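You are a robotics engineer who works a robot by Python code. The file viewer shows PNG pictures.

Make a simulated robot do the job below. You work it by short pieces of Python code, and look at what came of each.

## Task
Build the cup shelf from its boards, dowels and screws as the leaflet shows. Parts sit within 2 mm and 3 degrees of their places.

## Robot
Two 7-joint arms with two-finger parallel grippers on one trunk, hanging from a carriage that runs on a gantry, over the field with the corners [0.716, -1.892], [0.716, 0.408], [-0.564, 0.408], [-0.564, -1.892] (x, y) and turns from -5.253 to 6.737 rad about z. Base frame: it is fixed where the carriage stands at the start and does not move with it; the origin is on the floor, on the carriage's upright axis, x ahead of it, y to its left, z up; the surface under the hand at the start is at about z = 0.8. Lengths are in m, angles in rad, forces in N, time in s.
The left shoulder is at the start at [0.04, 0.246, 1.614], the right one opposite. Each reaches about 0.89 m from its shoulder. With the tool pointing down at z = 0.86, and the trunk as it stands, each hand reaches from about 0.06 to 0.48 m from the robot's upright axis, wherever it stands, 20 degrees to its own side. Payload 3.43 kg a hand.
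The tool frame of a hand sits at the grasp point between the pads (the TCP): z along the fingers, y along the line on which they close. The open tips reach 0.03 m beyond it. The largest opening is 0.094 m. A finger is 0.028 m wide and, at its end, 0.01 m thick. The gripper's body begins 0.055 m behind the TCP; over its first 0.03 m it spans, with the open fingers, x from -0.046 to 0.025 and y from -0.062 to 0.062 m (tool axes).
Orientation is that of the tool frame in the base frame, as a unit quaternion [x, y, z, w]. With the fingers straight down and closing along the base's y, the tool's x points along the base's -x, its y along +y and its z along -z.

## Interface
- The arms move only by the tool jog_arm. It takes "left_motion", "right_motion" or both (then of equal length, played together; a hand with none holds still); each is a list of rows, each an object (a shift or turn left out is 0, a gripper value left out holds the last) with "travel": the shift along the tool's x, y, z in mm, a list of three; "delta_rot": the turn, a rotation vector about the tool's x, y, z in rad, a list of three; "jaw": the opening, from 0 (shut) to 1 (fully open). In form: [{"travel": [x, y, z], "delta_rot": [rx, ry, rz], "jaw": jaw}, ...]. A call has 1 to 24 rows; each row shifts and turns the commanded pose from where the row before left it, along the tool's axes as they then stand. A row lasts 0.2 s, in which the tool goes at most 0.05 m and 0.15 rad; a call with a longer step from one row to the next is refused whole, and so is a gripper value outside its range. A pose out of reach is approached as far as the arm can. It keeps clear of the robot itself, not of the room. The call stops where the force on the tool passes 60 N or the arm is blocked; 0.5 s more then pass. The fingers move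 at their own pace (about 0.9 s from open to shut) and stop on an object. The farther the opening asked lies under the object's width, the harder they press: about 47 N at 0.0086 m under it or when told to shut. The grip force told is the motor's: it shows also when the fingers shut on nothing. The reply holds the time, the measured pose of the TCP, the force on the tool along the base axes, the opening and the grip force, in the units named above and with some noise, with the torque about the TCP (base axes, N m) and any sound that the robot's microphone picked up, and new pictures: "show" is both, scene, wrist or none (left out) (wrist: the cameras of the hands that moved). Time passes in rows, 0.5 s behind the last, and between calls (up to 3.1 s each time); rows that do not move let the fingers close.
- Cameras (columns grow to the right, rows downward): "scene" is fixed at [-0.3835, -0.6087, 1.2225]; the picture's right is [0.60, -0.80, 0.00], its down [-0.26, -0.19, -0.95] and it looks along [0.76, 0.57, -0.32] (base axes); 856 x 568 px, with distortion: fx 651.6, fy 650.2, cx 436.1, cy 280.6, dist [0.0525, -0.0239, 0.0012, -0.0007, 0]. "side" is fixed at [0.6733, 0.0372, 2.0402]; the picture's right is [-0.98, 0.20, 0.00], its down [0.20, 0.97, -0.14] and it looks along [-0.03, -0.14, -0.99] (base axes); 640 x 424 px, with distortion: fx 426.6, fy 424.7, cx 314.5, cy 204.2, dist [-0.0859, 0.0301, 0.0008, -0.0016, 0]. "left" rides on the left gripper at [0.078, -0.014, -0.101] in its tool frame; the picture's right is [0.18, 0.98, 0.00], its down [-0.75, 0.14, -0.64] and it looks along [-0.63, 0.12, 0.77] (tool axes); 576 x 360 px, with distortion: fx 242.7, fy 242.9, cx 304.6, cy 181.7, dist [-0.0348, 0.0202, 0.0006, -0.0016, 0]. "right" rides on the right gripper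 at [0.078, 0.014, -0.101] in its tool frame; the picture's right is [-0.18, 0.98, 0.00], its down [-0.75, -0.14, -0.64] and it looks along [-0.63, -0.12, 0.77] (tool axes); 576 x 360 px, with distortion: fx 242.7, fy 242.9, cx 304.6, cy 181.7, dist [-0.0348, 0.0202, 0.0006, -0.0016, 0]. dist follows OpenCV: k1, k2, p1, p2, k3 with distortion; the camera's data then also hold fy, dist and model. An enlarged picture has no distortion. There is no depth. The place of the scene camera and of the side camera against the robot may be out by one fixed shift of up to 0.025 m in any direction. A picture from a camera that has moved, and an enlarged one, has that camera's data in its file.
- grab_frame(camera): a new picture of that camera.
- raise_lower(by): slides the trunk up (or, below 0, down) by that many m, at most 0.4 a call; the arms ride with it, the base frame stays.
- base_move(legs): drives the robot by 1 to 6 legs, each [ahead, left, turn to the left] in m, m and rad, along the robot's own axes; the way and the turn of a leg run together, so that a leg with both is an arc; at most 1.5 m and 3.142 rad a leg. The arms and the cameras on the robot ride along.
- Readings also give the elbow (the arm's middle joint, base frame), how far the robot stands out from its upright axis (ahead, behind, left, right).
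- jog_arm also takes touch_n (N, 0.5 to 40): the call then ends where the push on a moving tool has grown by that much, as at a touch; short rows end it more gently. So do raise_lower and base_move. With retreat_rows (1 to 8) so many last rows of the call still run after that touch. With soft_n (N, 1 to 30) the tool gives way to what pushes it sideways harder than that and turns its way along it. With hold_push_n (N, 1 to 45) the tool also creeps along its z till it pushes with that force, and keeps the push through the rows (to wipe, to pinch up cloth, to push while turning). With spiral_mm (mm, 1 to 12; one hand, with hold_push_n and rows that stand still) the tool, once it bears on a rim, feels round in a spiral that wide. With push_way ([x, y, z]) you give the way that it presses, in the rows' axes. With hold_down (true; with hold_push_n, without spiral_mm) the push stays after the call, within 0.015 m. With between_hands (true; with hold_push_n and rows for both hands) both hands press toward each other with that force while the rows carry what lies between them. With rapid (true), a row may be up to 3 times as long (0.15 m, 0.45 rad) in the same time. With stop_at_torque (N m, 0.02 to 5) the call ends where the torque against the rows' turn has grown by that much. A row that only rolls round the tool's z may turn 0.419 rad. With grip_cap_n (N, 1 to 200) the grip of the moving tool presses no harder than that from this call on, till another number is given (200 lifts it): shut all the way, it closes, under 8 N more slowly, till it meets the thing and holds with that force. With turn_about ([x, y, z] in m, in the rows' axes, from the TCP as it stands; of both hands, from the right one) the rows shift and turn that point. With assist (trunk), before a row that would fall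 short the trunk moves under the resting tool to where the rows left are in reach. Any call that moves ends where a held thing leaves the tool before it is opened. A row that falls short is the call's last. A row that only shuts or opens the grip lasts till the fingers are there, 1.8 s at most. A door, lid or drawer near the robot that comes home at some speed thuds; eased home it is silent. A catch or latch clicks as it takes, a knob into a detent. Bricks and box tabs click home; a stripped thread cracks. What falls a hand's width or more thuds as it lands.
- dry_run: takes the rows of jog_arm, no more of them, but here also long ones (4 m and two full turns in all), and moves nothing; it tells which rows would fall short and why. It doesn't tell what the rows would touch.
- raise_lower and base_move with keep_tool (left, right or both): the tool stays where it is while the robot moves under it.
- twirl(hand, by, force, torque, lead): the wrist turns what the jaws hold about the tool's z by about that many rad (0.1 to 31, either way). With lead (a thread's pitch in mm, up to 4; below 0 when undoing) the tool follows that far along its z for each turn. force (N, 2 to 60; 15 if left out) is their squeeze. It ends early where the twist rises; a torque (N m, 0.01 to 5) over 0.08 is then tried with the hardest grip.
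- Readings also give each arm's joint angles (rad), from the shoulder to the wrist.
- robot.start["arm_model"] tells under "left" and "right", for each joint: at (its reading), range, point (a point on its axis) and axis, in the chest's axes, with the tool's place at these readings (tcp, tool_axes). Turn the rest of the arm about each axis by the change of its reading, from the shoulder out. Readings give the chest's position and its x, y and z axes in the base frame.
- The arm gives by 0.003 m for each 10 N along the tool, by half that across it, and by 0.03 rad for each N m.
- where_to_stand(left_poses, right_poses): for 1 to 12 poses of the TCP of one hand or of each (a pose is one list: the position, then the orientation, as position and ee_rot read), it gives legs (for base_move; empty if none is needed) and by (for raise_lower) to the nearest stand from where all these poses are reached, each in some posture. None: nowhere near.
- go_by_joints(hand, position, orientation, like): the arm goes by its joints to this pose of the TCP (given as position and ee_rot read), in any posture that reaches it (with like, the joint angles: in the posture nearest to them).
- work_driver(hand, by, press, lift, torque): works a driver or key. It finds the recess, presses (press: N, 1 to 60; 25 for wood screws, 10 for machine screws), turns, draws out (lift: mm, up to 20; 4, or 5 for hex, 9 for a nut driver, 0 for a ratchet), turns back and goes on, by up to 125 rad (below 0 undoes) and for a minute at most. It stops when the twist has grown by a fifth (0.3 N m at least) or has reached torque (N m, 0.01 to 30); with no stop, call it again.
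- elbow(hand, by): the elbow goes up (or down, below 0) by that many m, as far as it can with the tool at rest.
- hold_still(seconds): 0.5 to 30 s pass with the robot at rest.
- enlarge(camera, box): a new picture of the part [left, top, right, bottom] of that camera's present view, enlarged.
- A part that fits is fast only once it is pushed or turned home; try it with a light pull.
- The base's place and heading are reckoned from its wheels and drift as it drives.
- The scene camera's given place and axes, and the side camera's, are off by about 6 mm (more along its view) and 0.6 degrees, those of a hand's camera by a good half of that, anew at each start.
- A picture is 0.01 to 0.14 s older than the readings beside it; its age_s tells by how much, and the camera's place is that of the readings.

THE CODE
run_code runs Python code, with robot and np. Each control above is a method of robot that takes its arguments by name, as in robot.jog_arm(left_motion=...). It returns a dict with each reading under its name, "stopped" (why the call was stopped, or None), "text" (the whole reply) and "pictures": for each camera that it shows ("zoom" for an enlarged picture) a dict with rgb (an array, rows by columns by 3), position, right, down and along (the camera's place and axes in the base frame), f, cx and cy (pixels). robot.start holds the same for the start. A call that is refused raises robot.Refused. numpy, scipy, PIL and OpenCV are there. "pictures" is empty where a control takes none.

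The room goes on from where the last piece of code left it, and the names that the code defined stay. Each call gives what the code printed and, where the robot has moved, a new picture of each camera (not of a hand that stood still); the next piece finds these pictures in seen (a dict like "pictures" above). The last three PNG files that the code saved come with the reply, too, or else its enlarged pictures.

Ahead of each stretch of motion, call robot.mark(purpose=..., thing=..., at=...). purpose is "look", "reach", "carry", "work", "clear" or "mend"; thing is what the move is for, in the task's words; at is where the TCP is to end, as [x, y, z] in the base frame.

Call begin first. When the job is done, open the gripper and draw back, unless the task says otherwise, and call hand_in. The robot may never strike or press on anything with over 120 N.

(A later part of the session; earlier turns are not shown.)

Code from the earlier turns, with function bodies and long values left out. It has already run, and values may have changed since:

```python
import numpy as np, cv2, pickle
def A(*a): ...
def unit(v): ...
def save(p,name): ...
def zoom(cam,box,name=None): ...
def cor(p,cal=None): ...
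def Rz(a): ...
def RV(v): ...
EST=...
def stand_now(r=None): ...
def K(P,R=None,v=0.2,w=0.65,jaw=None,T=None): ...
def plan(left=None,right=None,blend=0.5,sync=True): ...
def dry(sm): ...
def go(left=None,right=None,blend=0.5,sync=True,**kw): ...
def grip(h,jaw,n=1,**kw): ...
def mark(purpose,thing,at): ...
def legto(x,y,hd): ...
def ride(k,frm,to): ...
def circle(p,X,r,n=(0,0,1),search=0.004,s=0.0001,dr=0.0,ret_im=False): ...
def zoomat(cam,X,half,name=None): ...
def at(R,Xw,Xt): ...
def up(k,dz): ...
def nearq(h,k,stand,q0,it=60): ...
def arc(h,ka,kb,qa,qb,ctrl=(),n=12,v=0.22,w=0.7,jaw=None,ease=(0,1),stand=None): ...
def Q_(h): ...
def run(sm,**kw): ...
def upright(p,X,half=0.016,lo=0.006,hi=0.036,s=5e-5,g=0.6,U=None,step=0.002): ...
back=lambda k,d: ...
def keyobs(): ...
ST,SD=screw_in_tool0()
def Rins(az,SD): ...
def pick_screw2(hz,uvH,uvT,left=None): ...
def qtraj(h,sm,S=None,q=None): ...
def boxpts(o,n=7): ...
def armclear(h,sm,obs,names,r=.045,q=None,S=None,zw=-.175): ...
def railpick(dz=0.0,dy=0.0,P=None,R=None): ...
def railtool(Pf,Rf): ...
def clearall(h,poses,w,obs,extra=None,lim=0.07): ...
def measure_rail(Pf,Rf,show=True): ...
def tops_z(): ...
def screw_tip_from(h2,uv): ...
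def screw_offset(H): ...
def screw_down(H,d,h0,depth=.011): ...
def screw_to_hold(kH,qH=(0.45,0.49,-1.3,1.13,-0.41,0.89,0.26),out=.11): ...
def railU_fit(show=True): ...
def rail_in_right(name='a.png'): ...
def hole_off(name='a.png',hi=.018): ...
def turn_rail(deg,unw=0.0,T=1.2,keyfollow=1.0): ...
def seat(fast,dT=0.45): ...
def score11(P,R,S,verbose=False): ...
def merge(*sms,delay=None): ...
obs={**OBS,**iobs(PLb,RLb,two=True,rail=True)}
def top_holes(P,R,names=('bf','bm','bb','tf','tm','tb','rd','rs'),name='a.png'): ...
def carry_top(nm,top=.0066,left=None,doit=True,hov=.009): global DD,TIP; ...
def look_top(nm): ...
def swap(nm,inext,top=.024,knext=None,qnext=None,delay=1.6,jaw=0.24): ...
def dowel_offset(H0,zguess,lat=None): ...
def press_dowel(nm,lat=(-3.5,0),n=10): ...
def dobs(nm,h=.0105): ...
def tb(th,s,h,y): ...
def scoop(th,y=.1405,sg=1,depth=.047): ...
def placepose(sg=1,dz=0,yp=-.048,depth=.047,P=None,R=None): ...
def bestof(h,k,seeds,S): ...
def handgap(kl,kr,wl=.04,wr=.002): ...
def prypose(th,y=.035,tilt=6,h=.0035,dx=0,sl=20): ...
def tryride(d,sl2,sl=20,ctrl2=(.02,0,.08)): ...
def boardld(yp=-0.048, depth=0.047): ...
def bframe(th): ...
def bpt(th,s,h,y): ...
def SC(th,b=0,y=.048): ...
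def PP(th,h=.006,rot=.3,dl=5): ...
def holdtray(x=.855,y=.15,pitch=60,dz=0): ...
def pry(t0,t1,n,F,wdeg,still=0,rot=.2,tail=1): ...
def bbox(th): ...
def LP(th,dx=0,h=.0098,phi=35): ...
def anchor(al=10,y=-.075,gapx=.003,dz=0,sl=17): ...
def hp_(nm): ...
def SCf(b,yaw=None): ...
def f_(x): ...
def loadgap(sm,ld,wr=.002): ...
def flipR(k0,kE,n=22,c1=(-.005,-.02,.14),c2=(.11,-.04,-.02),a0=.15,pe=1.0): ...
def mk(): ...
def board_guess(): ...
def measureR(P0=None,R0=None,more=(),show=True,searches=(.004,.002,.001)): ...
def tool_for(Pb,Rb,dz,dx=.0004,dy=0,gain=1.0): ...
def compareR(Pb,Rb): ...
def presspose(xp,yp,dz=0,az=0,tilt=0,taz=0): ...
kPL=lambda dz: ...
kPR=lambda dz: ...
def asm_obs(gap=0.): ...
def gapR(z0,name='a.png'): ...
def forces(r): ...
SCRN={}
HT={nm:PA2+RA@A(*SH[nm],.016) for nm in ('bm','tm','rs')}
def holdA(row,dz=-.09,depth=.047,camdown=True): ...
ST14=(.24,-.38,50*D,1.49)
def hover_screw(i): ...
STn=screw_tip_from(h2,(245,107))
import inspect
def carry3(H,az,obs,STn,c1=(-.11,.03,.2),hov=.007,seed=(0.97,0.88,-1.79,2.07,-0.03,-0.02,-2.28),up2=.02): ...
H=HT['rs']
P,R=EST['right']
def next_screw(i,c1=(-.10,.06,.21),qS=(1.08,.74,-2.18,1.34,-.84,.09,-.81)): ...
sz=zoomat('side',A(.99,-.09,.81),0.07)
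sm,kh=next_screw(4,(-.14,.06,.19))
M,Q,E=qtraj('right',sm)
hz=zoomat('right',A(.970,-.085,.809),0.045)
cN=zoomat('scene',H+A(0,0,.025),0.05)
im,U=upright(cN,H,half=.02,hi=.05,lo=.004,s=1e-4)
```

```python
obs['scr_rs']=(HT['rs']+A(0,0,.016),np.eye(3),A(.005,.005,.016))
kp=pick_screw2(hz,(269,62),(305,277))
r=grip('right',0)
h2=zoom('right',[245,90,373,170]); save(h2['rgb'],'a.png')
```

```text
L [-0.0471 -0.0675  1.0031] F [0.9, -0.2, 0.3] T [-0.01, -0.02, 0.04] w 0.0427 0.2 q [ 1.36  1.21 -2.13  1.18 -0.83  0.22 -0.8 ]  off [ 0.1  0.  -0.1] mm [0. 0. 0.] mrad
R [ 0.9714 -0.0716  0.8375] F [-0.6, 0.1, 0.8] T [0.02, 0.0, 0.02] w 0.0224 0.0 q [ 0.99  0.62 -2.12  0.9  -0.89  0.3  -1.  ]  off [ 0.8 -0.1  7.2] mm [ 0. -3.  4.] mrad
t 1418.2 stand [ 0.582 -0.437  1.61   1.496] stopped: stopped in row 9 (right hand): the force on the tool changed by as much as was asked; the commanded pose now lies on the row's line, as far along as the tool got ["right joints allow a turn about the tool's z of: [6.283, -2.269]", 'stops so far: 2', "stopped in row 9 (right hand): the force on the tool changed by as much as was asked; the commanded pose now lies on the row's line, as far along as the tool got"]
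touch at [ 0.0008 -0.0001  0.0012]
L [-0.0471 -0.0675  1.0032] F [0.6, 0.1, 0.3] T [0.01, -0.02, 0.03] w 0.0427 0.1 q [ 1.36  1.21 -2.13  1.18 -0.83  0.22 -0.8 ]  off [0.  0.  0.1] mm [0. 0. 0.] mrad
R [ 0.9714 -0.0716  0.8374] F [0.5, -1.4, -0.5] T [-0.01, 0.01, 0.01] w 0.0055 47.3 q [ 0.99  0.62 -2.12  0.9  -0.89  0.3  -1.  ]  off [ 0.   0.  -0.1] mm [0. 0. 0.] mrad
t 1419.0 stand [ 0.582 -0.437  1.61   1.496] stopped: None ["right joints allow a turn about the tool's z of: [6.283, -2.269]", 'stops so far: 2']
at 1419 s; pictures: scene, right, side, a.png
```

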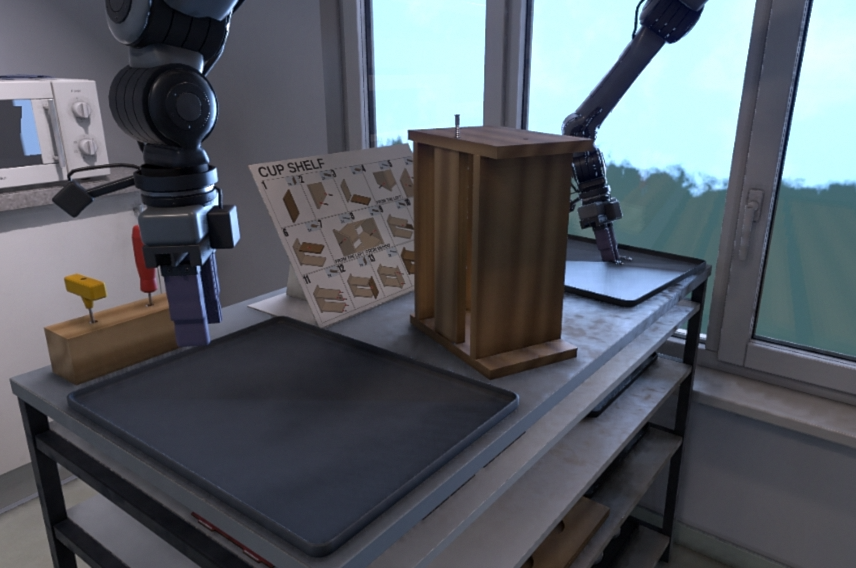

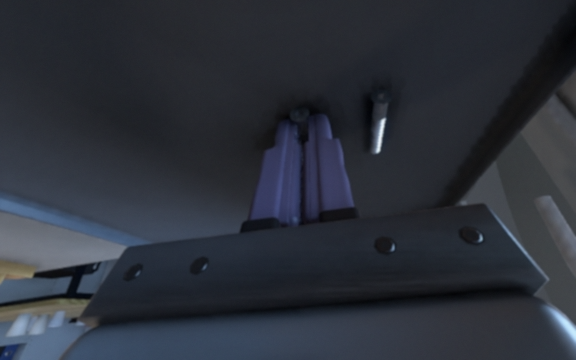

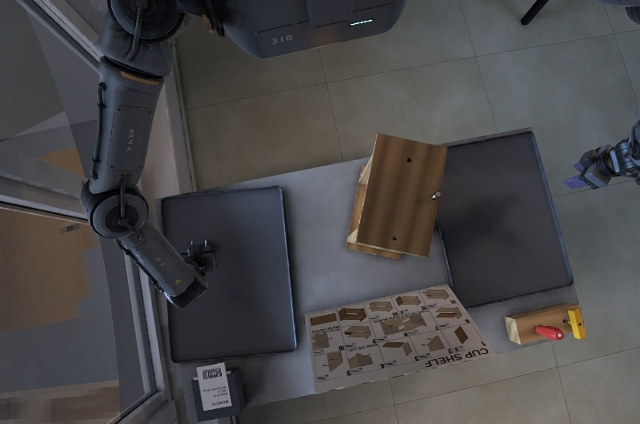

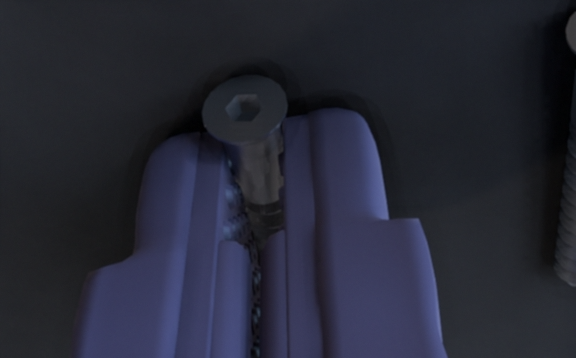

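```python
STp=STn.copy(); STn=screw_tip_from(h2,(245,109)); print(STn,STp)
for az in (160,170,180,190,200):
    R=Rins(az,SD); kh=at(R,HT['tm']+A(0,0,.007),STn)
    qi,e,m=nearq('right',kh,stand_now(),(1.15,.43,-1.88,1.93,.02,-.29,-2.02)); print(az,np.round(qi,2),round(e,5),round(m,2))
for az in (175,185,195):
  for c1 in [(-.14,.06,.2),(-.17,.05,.2)]:
    print(az,c1); sm,kh=carry3(HT['tm'],az,obs,STn,c1,up2=.035,seed=(1.15,.43,-1.88,1.93,.02,-.29,-2.02))
```

```text
head in tool [ 0.0185 -0.      0.0237]
[-0.0277  0.      0.0435] [-0.0274  0.      0.0433]
160 [ 0.6   0.56 -1.61  2.25  0.13 -0.66 -2.52] 0.0 0.26
170 [ 0.64  0.59 -1.49  2.21 -0.18 -0.49 -2.38] 0.0 0.3
180 [ 0.73  0.59 -1.46  2.15 -0.36 -0.29 -2.3 ] 0.0 0.36
190 [ 0.84  0.57 -1.48  2.06 -0.48 -0.08 -2.28] 0.0 0.45
200 [ 0.95  0.52 -1.52  1.96 -0.55  0.12 -2.3 ] 0.0 0.55
175 (-0.14, 0.06, 0.2)
23 margin 0.13 elbow x 1.085 (0.05, 'window', 10) {'shelfT': (0.04, 16), 'sideR': (0.024, 16)}
 at depth {'shelfT': (0.023, 0), 'sideR': (0.007, 0)}
175 (-0.17, 0.05, 0.2)
23 margin 0.13 elbow x 1.08 (0.055, 'window', 10) {'shelfT': (0.04, 16), 'sideR': (0.024, 16)}
 at depth {'shelfT': (0.023, 0), 'sideR': (0.007, 0)}
185 (-0.14, 0.06, 0.2)
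24 margin 0.22 elbow x 1.078 (0.057, 'window', 10) {'shelfT': (0.04, 17), 'sideR': (0.024, 17)}
 at depth {'shelfT': (0.023, 0), 'railI': (0.067, 0), 'sideR': (0.007, 0)}
185 (-0.17, 0.05, 0.2)
24 margin 0.23 elbow x 1.073 (0.062, 'window', 10) {'shelfT': (0.04, 17), 'sideR': (0.024, 17)}
 at depth {'shelfT': (0.023, 0), 'railI': (0.067, 0), 'sideR': (0.007, 0)}
195 (-0.14, 0.06, 0.2)
24 margin 0.33 elbow x 1.071 (0.064, 'window', 9) {'shelfT': (0.04, 17), 'sideR': (0.024, 17)}
 at depth {'shelfT': (0.023, 0), 'railI': (0.065, 0), 'sideR': (0.007, 0)}
195 (-0.17, 0.05, 0.2)
24 margin 0.33 elbow x 1.066 (0.069, 'window', 9) {'shelfT': (0.04, 17), 'sideR': (0.024, 17)}
 at depth {'shelfT': (0.023, 0), 'railI': (0.065, 0), 'sideR': (0.007, 0)}
at 1419 s; pictures: none, as the robot has not moved
```

```python
H=HT['tm']
sm,kh=carry3(H,192,obs,STn,(-.15,.06,.21),up2=.035,seed=(1.15,.43,-1.88,1.93,.02,-.29,-2.02)); d_=dry(sm); print(d_)
mark('carry','screw',kh[0]-A(0,0,.018)); r=run(sm)
o=screw_offset(H)
```

```text
24 margin 0.3 elbow x 1.072 (0.063, 'window', 9) {'shelfT': (0.04, 17), 'sideR': (0.024, 17)}
 at depth {'shelfT': (0.023, 0), 'railI': (0.066, 0), 'sideR': (0.007, 0)}
every row is in reach
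L [-0.0471 -0.0676  1.0031] F [0.6, 0.4, -0.3] T [-0.01, 0.02, 0.05] w 0.0427 0.0 q [ 1.37  1.22 -2.13  1.19 -0.83  0.22 -0.8 ]  off [ 0.1 -0.1 -0.1] mm [0. 0. 0.] mrad
R [ 0.4505 -0.1539  1.1796] F [-0.7, 0.5, -1.4] T [-0.01, 0.0, -0.01] w 0.0055 46.9 q [ 1.15  0.55 -1.82  2.05 -0.22  0.   -2.16]  off [1.5 3.7 0.5] mm [-2.  0. -2.] mrad
t 1424.2 stand [ 0.582 -0.436  1.61   1.494] stopped: None ["right joints allow a turn about the tool's z of: [5.411, -1.047]", 'stops so far: 2']
tip height 8.513141757846011 head by side cam [ 3.9     2.9    58.8131] along U -0.6165927583715518 scene lateral -3.0750000000000006 U [ 0.4901 -0.8717  0.    ]
at 1424 s; pictures: scene, right, side, b.png, a.png
```

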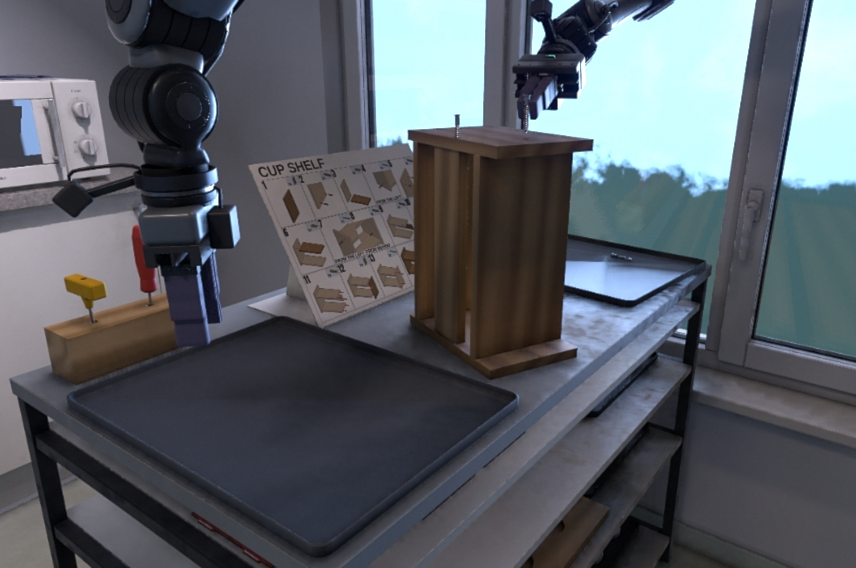

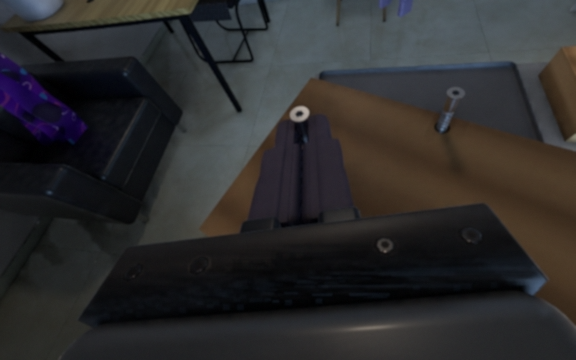

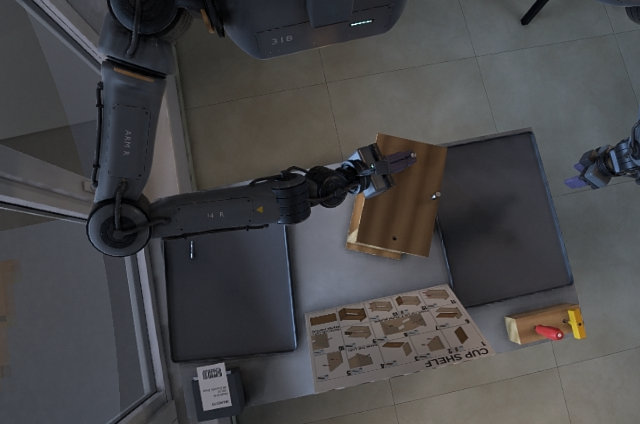

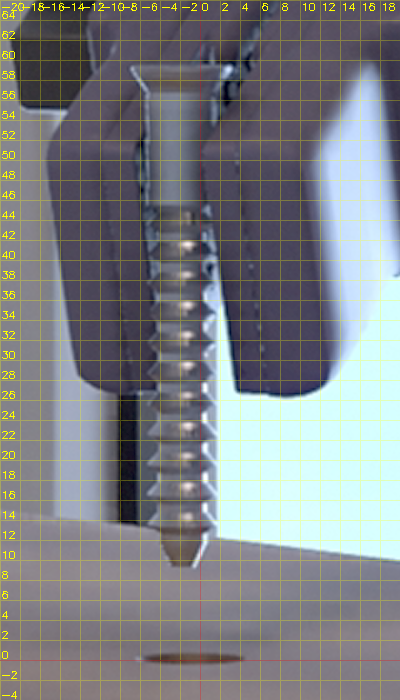

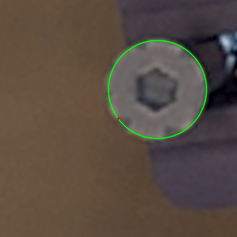

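```python
U=o[2]; V=A(-U[1],U[0],0); d=U*.00115-V*.0044
def screw_down2(H,d,h0,depth=.0108,tn=7):
    P,R=EST['right']; Pa=P+A(d[0],d[1],0); mark('work','screw',Pa-A(0,0,h0+depth))
    r=go(right=[K(Pa-A(0,0,h0-.003),R,v=0.02),K(Pa-A(0,0,h0+depth),R,v=0.012)],blend=0.2,touch_n=tn,check=False); print((EST['right'][0]-P)*1e3)
    cN=zoomat('scene',H+A(0,0,.025),0.05); im,U=upright(cN,H,half=.02,hi=.055,lo=.004,s=1e-4); save(im,'b.png')
screw_down2(H,d,.0093)
```

```text
L [-0.0471 -0.0676  1.0032] F [0.5, 0.5, 0.8] T [0.0, 0.02, 0.01] w 0.0427 0.0 q [ 1.37  1.22 -2.13  1.19 -0.83  0.22 -0.8 ]  off [-0.  -0.   0.1] mm [0. 0. 0.] mrad
R [ 0.4486 -0.1572  1.1651] F [1.1, -0.2, -0.2] T [-0.02, 0.02, 0.03] w 0.0055 47.1 q [ 1.12  0.53 -1.83  2.02 -0.2   0.   -2.19]  off [ 1.4 -0.1  5.6] mm [0. 0. 0.] mrad
t 1426.7 stand [ 0.582 -0.436  1.61   1.494] stopped: stopped in row 9 (right hand): the force on the tool changed by as much as was asked; the commanded pose now lies on the row's line, as far along as the tool got ["right joints allow a turn about the tool's z of: [5.585, -1.047]", 'stops so far: 2', "stopped in row 9 (right hand): the force on the tool changed by as much as was asked; the commanded pose now lies on the row's line, as far along as the tool got"]
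[ -1.9  -3.3 -14.5]
at 1427 s; pictures: scene, right, side, b.png
```

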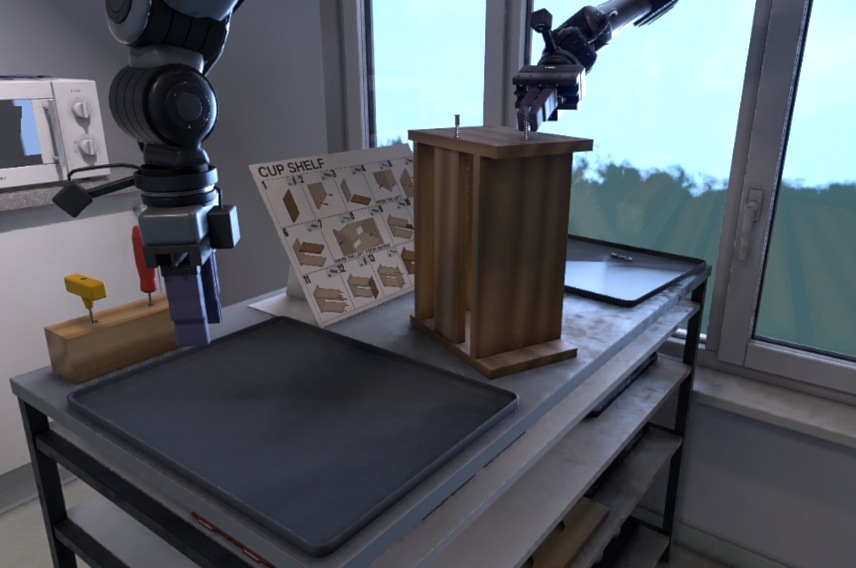

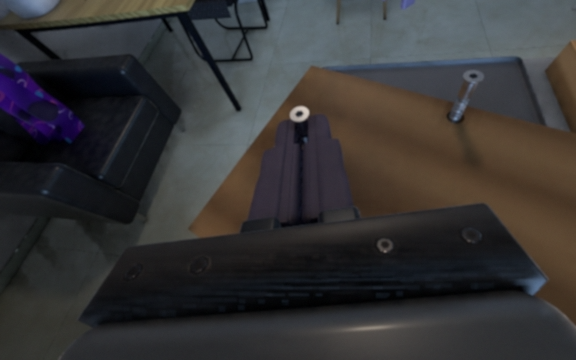

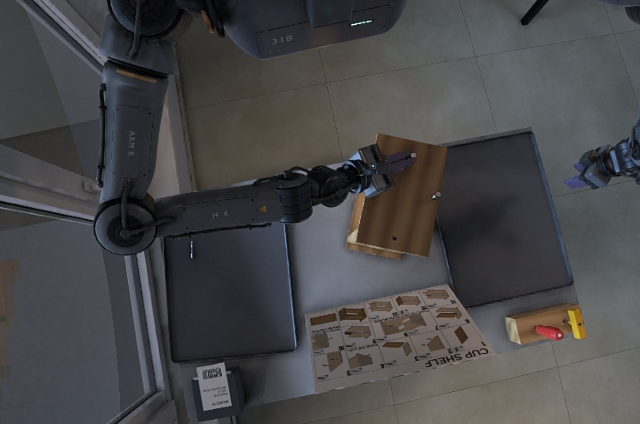

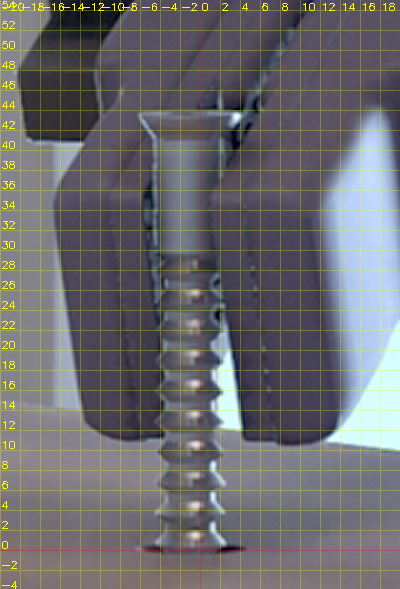

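```python
sz=zoomat('side',H+A(0,0,.03),0.05); Ch,rr,im=circle(sz,H+A(0,0,.0438),0.0049,search=0.005,ret_im=True); print((Ch-H)*1e3,(Ch-H)@U*1e3,(Ch-H)@V*1e3); save(im,'a.png')
Ch,rr,im=circle(zoomat('side',HT['rs']+A(0,0,.03),0.05),HT['rs']+A(0,0,.0314),0.0049,search=0.005,ret_im=True); print('rs standing',(Ch-HT['rs'])*1e3)
```

```text
[ 0.   0.  43.8] 0.0 0.0
rs standing [-1.1 -1.5 31.4]
at 1427 s; pictures: a.png
```

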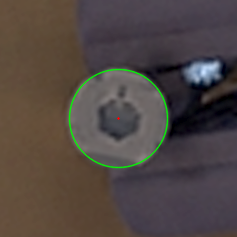

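```python
P,R=EST['right']
r=go(right=[K(P-A(0,0,.0042)+U*.0003+V*.0002,R,v=0.008)],touch_n=12,check=False); print((EST['right'][0]-P)*1e3)
cN=zoomat('scene',H+A(0,0,.025),0.05); im,U=upright(cN,H,half=.02,hi=.05,lo=.004,s=1e-4); save(im,'b.png')
sm,kh=next_screw(5,(-.17,.06,.19))
```

```text
L [-0.0471 -0.0676  1.0031] F [-0.3, 0.0, 0.7] T [0.02, -0.01, 0.01] w 0.0427 0.0 q [ 1.37  1.22 -2.13  1.19 -0.83  0.22 -0.8 ]  off [-0.  -0.  -0.1] mm [0. 0. 0.] mrad
R [ 0.4472 -0.157   1.1586] F [-0.5, -0.4, 0.3] T [0.03, 0.01, -0.02] w 0.0055 47.1 q [ 1.11  0.53 -1.83  2.01 -0.2   0.01 -2.2 ]  off [-1.7  0.4 -2.3] mm [0. 0. 0.] mrad
t 1428.1 stand [ 0.582 -0.436  1.61   1.494] stopped: None ["right joints allow a turn about the tool's z of: [5.585, -1.047]", 'stops so far: 2']
[-1.4  0.2 -6.5]
27 margin 0.25 elbow x 1.095 (0.04, 'window', 16) {'table': (0.026, 21), 'shelfT': (0.039, 0), 'sideR': (0.022, 0), 'rimE': (0.065, 21)} [ 1.03  0.73 -2.1   0.98 -0.93  0.26 -1.09]
at 1428 s; pictures: scene, right, side, b.png
```

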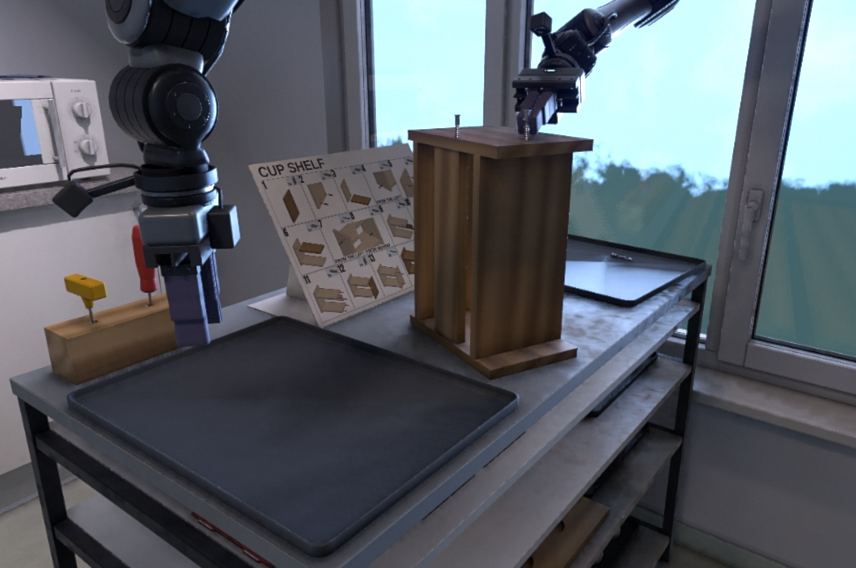

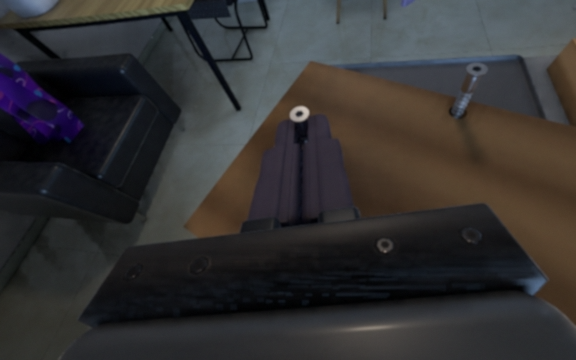

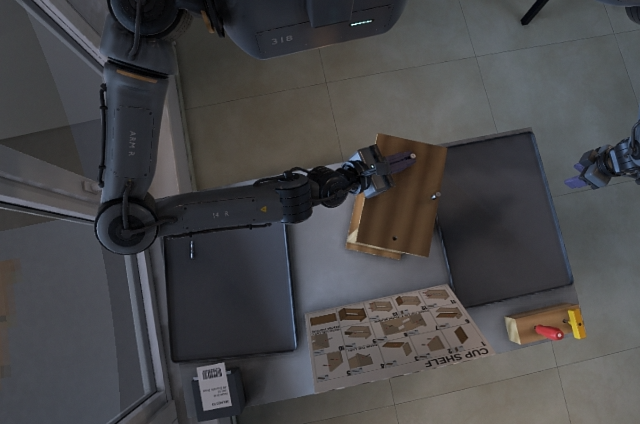

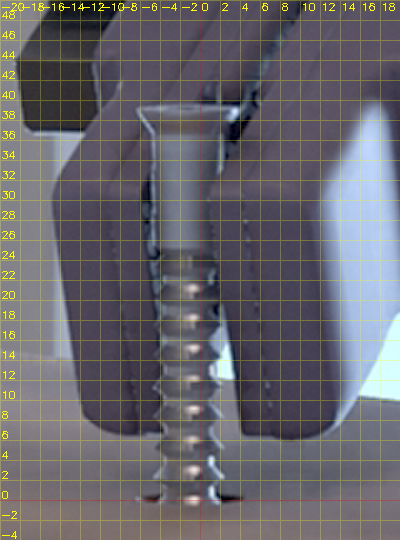

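```python
best=None
for c1 in [(-.2,.06,.17),(-.2,.09,.16),(-.17,.09,.15)]:
    sm_,kh=next_screw(5,c1); M,Q,E=qtraj('right',sm_)
    if best is None or E[:,0].max()<best[0]: best=(E[:,0].max(),sm_,c1)
print(best[0],best[2]); assert best[0]<1.092
mark('reach','screw',kh[0]); r=run(best[1])
hz=zoomat('right',A(1.011,-.089,.809),0.045); save(hz['rgb'],'a.png')
cN=zoomat('scene',H+A(0,0,.025),0.05); im,U=upright(cN,H,half=.02,hi=.05,lo=.004,s=1e-4); save(im,'b.png')
```

```text
27 margin 0.26 elbow x 1.087 (0.048, 'window', 16) {'table': (0.026, 21), 'shelfB': (0.065, 6), 'shelfT': (0.039, 0), 'sideR': (0.022, 0), 'rimE': (0.065, 21)} [ 1.03  0.73 -2.1   0.98 -0.93  0.26 -1.09]
27 margin 0.27 elbow x 1.081 (0.054, 'window', 16) {'table': (0.026, 21), 'shelfB': (0.06, 6), 'shelfT': (0.039, 0), 'sideR': (0.022, 0), 'rimE': (0.065, 21)} [ 1.02  0.73 -2.1   0.98 -0.93  0.26 -1.09]
27 margin 0.27 elbow x 1.087 (0.048, 'window', 15) {'table': (0.026, 21), 'shelfB': (0.063, 6), 'shelfT': (0.039, 0), 'sideR': (0.023, 0), 'rimE': (0.065, 21)} [ 1.02  0.73 -2.09  0.98 -0.93  0.26 -1.09]
1.0814318908750375 (-0.2, 0.09, 0.16)
L [-0.0472 -0.0676  1.0032] F [-0.4, -0.6, 0.2] T [-0.02, 0.03, 0.04] w 0.0427 0.2 q [ 1.36  1.21 -2.13  1.18 -0.83  0.23 -0.8 ]  off [-0.1  0.  -0. ] mm [0. 0. 0.] mrad
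R [ 1.0094 -0.08    0.8582] F [-0.2, 0.5, 0.2] T [-0.03, -0.03, 0.02] w 0.0223 0.2 q [ 0.99  0.73 -2.05  0.96 -0.95  0.25 -1.12]  off [-0.4 -2.7 -0.5] mm [ -4.   6. -11.] mrad
t 1434.8 stand [ 0.581 -0.438  1.61   1.498] stopped: None ["right joints allow a turn about the tool's z of: [4.712, -2.094]", 'stops so far: 2']
at 1435 s; pictures: scene, right, side, a.png, b.png
```

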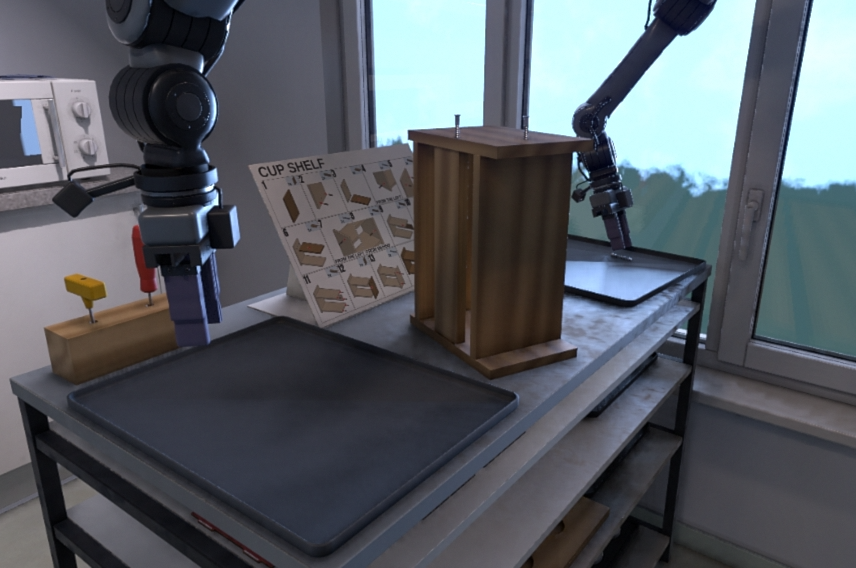

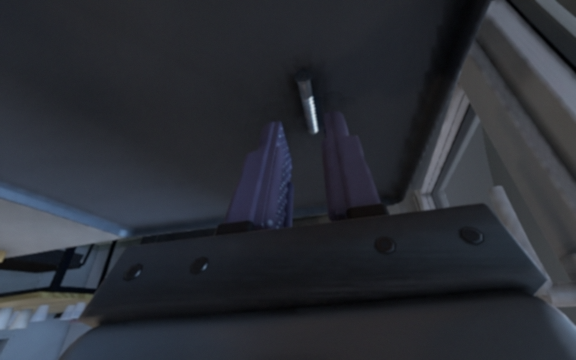

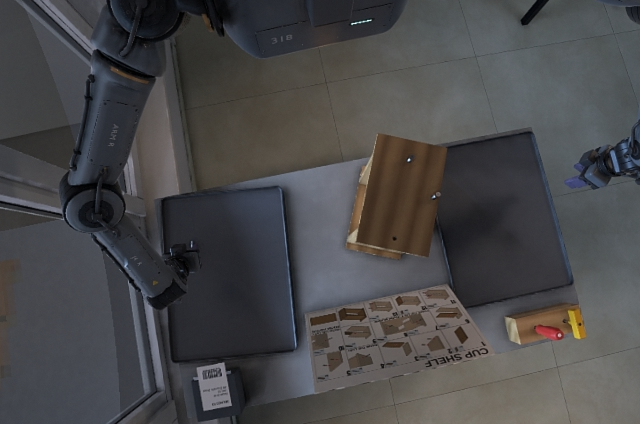

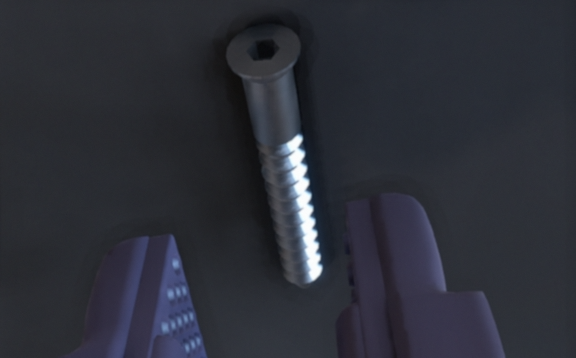

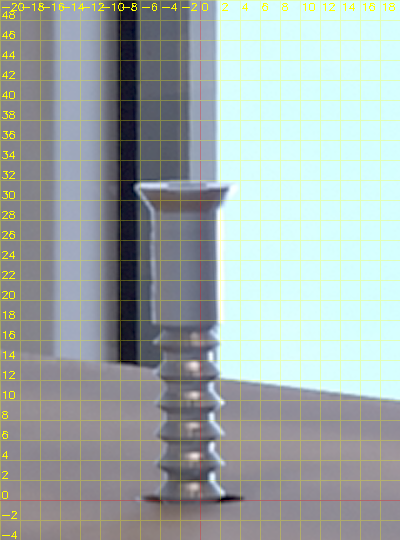

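```python
obs['scr_tm']=(HT['tm']+A(0,0,.016),np.eye(3),A(.005,.005,.016))
kp=pick_screw2(hz,(263,51),(303,271))
r=grip('right',0)
h2=zoom('right',[245,90,373,170]); save(h2['rgb'],'a.png')
```

```text
L [-0.0472 -0.0676  1.0032] F [0.3, 1.3, -0.1] T [0.03, -0.01, -0.01] w 0.0427 0.0 q [ 1.37  1.22 -2.13  1.19 -0.83  0.22 -0.8 ]  off [ 0.1  0.1 -0.1] mm [0. 0. 0.] mrad
R [ 1.0129 -0.0726  0.8369] F [-1.0, -0.2, 0.4] T [0.01, 0.01, 0.0] w 0.0223 0.0 q [ 0.96  0.65 -2.1   0.82 -0.9   0.33 -1.11]  off [-1.1  1.2  4.5] mm [ 5. -3. 12.] mrad
t 1437.3 stand [ 0.583 -0.438  1.61   1.494] stopped: stopped in row 9 (right hand): the force on the tool changed by as much as was asked; the commanded pose now lies on the row's line, as far along as the tool got ["right joints allow a turn about the tool's z of: [6.283, -2.094]", 'stops so far: 2', "stopped in row 9 (right hand): the force on the tool changed by as much as was asked; the commanded pose now lies on the row's line, as far along as the tool got"]
touch at [-0.0011  0.0012 -0.0015]
L [-0.0471 -0.0675  1.0032] F [0.0, -0.2, 0.0] T [0.0, 0.01, -0.03] w 0.0427 0.1 q [ 1.37  1.22 -2.13  1.19 -0.83  0.22 -0.8 ]  off [0.1 0.1 0. ] mm [0. 0. 0.] mrad
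R [ 1.0129 -0.0726  0.8369] F [-0.6, -0.3, 0.2] T [0.01, -0.01, -0.05] w 0.0058 47.1 q [ 0.96  0.65 -2.1   0.82 -0.9   0.33 -1.11]  off [0. 0. 0.] mm [0. 0. 0.] mrad
t 1438.0 stand [ 0.583 -0.438  1.61   1.494] stopped: None ["right joints allow a turn about the tool's z of: [6.283, -2.094]", 'stops so far: 2']
at 1438 s; pictures: scene, right, side, a.png
```

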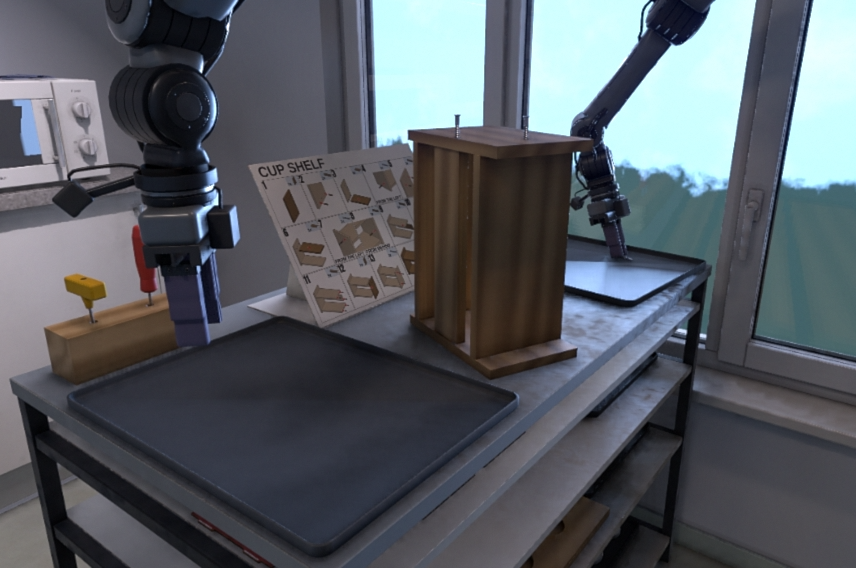

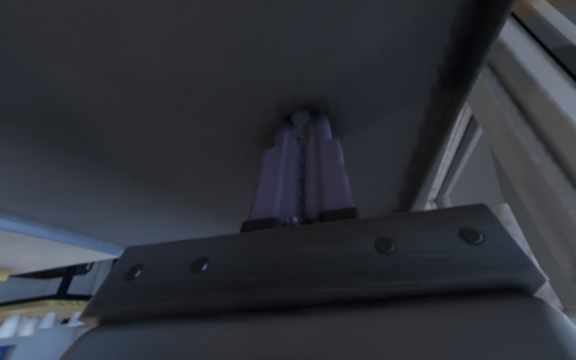

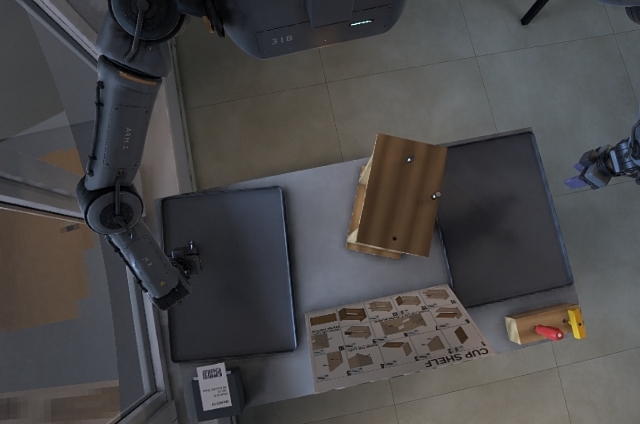

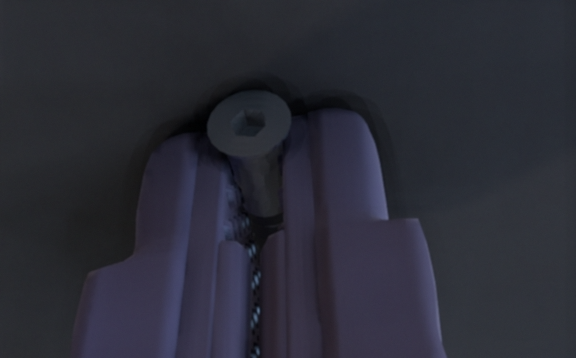

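```python
STn=screw_tip_from(h2,(249,123)); print(STn,STp)
H=HT['bm']
for az in (160,170,180):
  for c1 in [(-.17,.06,.2),(-.2,.09,.18)]:
    print(az,c1); sm,kh=carry3(H,az,obs,STn,c1,up2=.035,seed=(1.15,.43,-1.88,1.93,.02,-.29,-2.02)); print(np.round(qtraj('right',sm)[1][-1],2))
```

```text
head in tool [0.0171 0.0002 0.0229]
[-0.0292  0.      0.0427] [-0.0274  0.      0.0433]
160 (-0.17, 0.06, 0.2)
23 margin 0.3 elbow x 1.099 (0.036, 'window', 10) {'table': (0.069, 0), 'shelfB': (0.04, 16), 'sideR': (0.024, 16)}
 at depth {'shelfB': (0.024, 0), 'sideR': (0.008, 0)}
[ 1.13  0.72 -1.78  2.03 -0.   -0.25 -2.03]
160 (-0.2, 0.09, 0.18)
23 margin 0.32 elbow x 1.088 (0.047, 'window', 11) {'table': (0.065, 0), 'shelfB': (0.04, 16), 'sideR': (0.024, 16)}
 at depth {'shelfB': (0.024, 0), 'sideR': (0.008, 0)}
[ 1.12  0.72 -1.78  2.03 -0.   -0.25 -2.03]
170 (-0.17, 0.06, 0.2)
23 margin 0.41 elbow x 1.094 (0.041, 'window', 10) {'shelfB': (0.04, 16), 'sideR': (0.024, 16)}
 at depth {'shelfB': (0.024, 0), 'sideR': (0.008, 0)}
[ 1.17  0.72 -1.76  1.94 -0.11 -0.02 -2.05]
170 (-0.2, 0.09, 0.18)
23 margin 0.42 elbow x 1.083 (0.052, 'window', 11) {'table': (0.066, 0), 'shelfB': (0.04, 16), 'sideR': (0.024, 16)}
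 at depth {'shelfB': (0.024, 0), 'sideR': (0.008, 0)}
[ 1.17  0.72 -1.76  1.94 -0.11 -0.02 -2.05]
180 (-0.17, 0.06, 0.2)
24 margin 0.45 elbow x 1.087 (0.048, 'window', 10) {'table': (0.069, 0), 'shelfB': (0.04, 17), 'sideR': (0.024, 17)}
 at depth {'shelfB': (0.024, 0), 'sideR': (0.008, 0)}
[ 1.21  0.69 -1.75  1.84 -0.21  0.2  -2.09]
180 (-0.2, 0.09, 0.18)
24 margin 0.45 elbow x 1.075 (0.06, 'window', 10) {'table': (0.065, 0), 'shelfB': (0.04, 17), 'sideR': (0.024, 17)}
 at depth {'shelfB': (0.024, 0), 'sideR': (0.008, 0)}
[ 1.21  0.69 -1.75  1.84 -0.21  0.2  -2.09]
at 1438 s; pictures: none, as the robot has not moved
```

```python
sm,kh=carry3(H,170,obs,STn,(-.2,.09,.18),up2=.035,seed=(1.15,.43,-1.88,1.93,.02,-.29,-2.02))
mark('carry','screw',kh[0]-A(0,0,.018)); r=run(sm)
o=screw_offset(H)
```

```text
23 margin 0.42 elbow x 1.083 (0.052, 'window', 11) {'table': (0.066, 0), 'shelfB': (0.04, 16), 'sideR': (0.024, 16)}
 at depth {'shelfB': (0.024, 0), 'sideR': (0.008, 0)}
L [-0.0472 -0.0675  1.0032] F [0.5, -0.2, 0.1] T [-0.01, 0.0, 0.02] w 0.0427 0.0 q [ 1.37  1.21 -2.13  1.19 -0.83  0.22 -0.8 ]  off [-0.1  0.   0. ] mm [0. 0. 0.] mrad
R [ 0.5201 -0.0038  1.1797] F [-0.9, 0.3, 0.8] T [0.0, 0.0, -0.01] w 0.0057 46.7 q [ 1.16  0.73 -1.75  1.94 -0.12 -0.02 -2.05]  off [ 1.4  2.  -0.4] mm [-1. -2. -9.] mrad
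t 1443.1 stand [ 0.582 -0.436  1.61   1.495] stopped: None ["right joints allow a turn about the tool's z of: [5.585, -1.047]", 'stops so far: 2']
tip height 7.535107676286955 head by side cam [ 2.9     1.4    57.8351] along U 0.5200916277700631 scene lateral -4.525000000000001 U [ 0.5745 -0.8185  0.    ]
at 1443 s; pictures: scene, right, side, b.png, a.png
```

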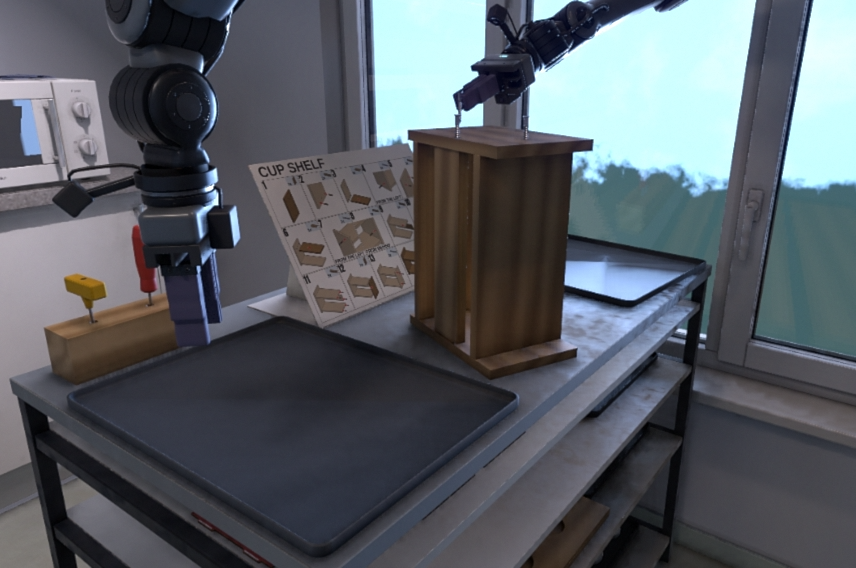

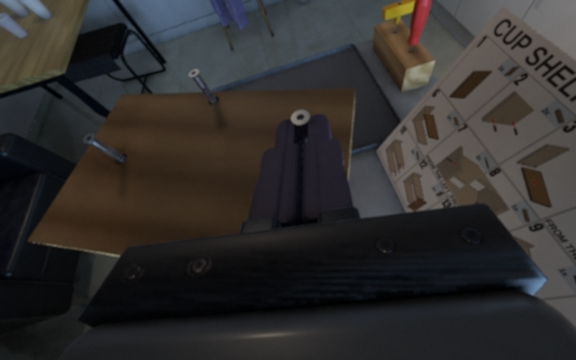

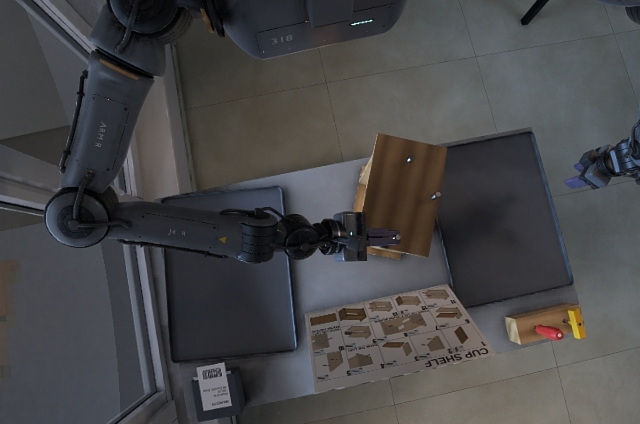

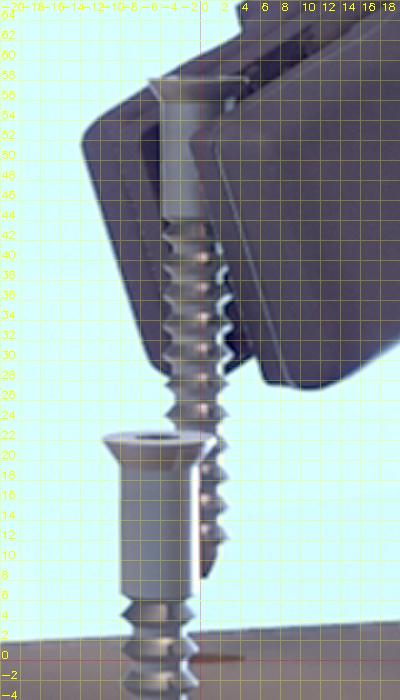

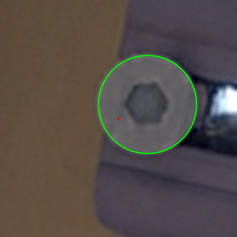

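```python
U=o[2]; V=A(-U[1],U[0],0); d=U*.0-V*.0029
screw_down2(H,d,.0082,tn=12)
sz=zoomat('side',H+A(0,0,.03),0.05); Ch,rr,im=circle(sz,H+A(0,0,.0395),0.0049,search=0.005,ret_im=True); print((Ch-H)*1e3)
```

```text
L [-0.0471 -0.0675  1.0031] F [0.7, 1.3, 0.3] T [-0.01, 0.01, 0.04] w 0.0427 0.1 q [ 1.37  1.21 -2.13  1.19 -0.83  0.22 -0.8 ]  off [ 0.1  0.  -0.1] mm [0. 0. 0.] mrad
R [ 0.5178 -0.0055  1.1609] F [0.2, 1.1, -0.2] T [0.0, 0.0, -0.01] w 0.0058 46.8 q [ 1.12  0.7  -1.76  1.91 -0.09 -0.01 -2.08]  off [ 0.1 -0.   0.4] mm [-2.  0.  1.] mrad
t 1445.2 stand [ 0.582 -0.436  1.61   1.495] stopped: None ["right joints allow a turn about the tool's z of: [5.76, -1.222]", 'stops so far: 2']
[ -2.3368  -1.683  -18.8   ]
[ 0.6 -0.1 39.5]
at 1445 s; pictures: scene, right, side, b.png
```

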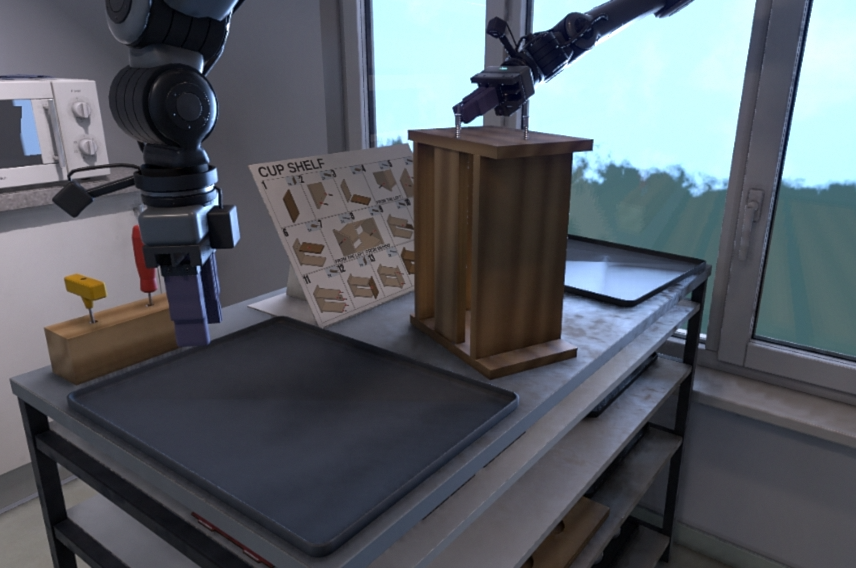

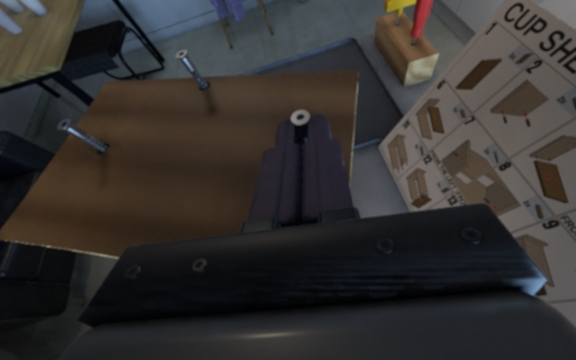

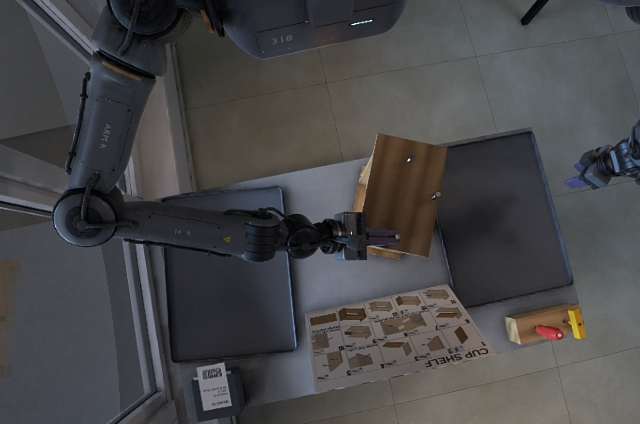

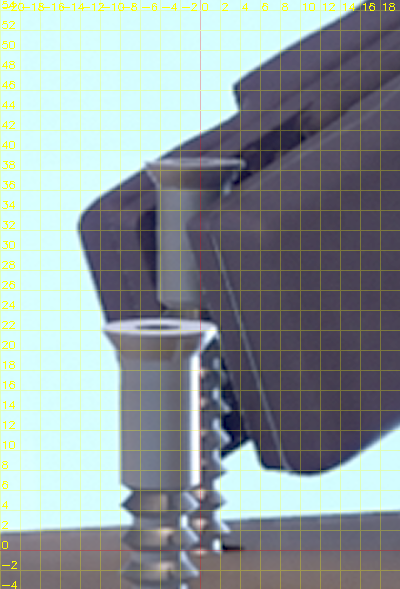

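```python
obs['scr_bm']=(HT['bm']+A(0,0,.016),np.eye(3),A(.005,.005,.016))
S0=stand_now(); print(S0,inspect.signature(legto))
def standpath(S0,S1,n=16):
    out=[[],[]]
    a=S1[2]-S0[2]; d=Rz(-S0[2])@A(S1[0]-S0[0],S1[1]-S0[1],0)
    Vm=lambda a: np.array([[np.sin(a),-(1-np.cos(a))],[1-np.cos(a),np.sin(a)]])/a if abs(a)>1e-6 else np.eye(2)
    v=np.linalg.solve(Vm(a),d[:2])
    for u in np.linspace(0,1,n):
        out[0].append((S0[0]+u*(S1[0]-S0[0]),S0[1]+u*(S1[1]-S0[1]),S0[2]+u*a,S0[3]))
        p=Rz(S0[2])@A(*(Vm(a*u)@v*u),0); out[1].append((S0[0]+p[0],S0[1]+p[1],S0[2]+u*a,S0[3]))
    return out
S14=(ST14[0],ST14[1],ST14[2],S0[3])
kH=holdA(-.0785); print(kH)
for bk in (.09,.12,.14):
    kb=back(kH,bk); k13=ride(kb,S14,S0)
    for sp in standpath(S0,S14):
        ps=[ride(k13,S0,s) for s in sp]; pl=[ride(EST['left'],S0,s) for s in sp]
        print(bk,np.round(k13[0],3),clearall('right',ps,.04,obs),clearall('left',pl,.043,{**obs,**keyobs()}))
    qb,e,m=nearq('right',k13,S0,(.71,.5,-1.58,1.13,-.69,1.1,.11)); print(np.round(qb,2),e,m)
print(np.round([p[0] for p in pl],3))
```

```text
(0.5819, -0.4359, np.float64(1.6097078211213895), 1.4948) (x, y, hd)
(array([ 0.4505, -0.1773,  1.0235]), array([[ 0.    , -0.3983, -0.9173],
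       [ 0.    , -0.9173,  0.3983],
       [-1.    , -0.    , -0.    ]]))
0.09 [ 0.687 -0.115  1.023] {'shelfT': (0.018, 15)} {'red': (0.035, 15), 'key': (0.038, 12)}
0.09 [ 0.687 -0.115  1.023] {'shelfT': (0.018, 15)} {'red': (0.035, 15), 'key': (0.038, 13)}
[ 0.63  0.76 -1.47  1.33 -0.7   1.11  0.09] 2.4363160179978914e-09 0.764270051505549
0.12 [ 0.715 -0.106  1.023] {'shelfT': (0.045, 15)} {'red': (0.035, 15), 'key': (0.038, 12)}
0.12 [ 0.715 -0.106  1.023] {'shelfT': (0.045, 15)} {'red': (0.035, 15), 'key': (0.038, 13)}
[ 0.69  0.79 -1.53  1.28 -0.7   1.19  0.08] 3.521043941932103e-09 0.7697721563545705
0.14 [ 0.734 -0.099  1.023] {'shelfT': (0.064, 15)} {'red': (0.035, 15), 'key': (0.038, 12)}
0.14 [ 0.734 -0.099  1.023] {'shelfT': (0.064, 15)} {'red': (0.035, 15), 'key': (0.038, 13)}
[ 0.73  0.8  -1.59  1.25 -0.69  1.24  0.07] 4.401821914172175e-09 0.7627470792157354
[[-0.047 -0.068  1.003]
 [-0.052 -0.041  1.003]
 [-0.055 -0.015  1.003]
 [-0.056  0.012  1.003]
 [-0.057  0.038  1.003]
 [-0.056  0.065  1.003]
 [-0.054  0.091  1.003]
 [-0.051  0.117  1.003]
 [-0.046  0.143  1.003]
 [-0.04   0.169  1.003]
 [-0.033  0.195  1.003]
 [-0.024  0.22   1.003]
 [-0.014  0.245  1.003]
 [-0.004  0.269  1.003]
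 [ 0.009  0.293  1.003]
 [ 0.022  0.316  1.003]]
at 1445 s; pictures: none, as the robot has not moved
```

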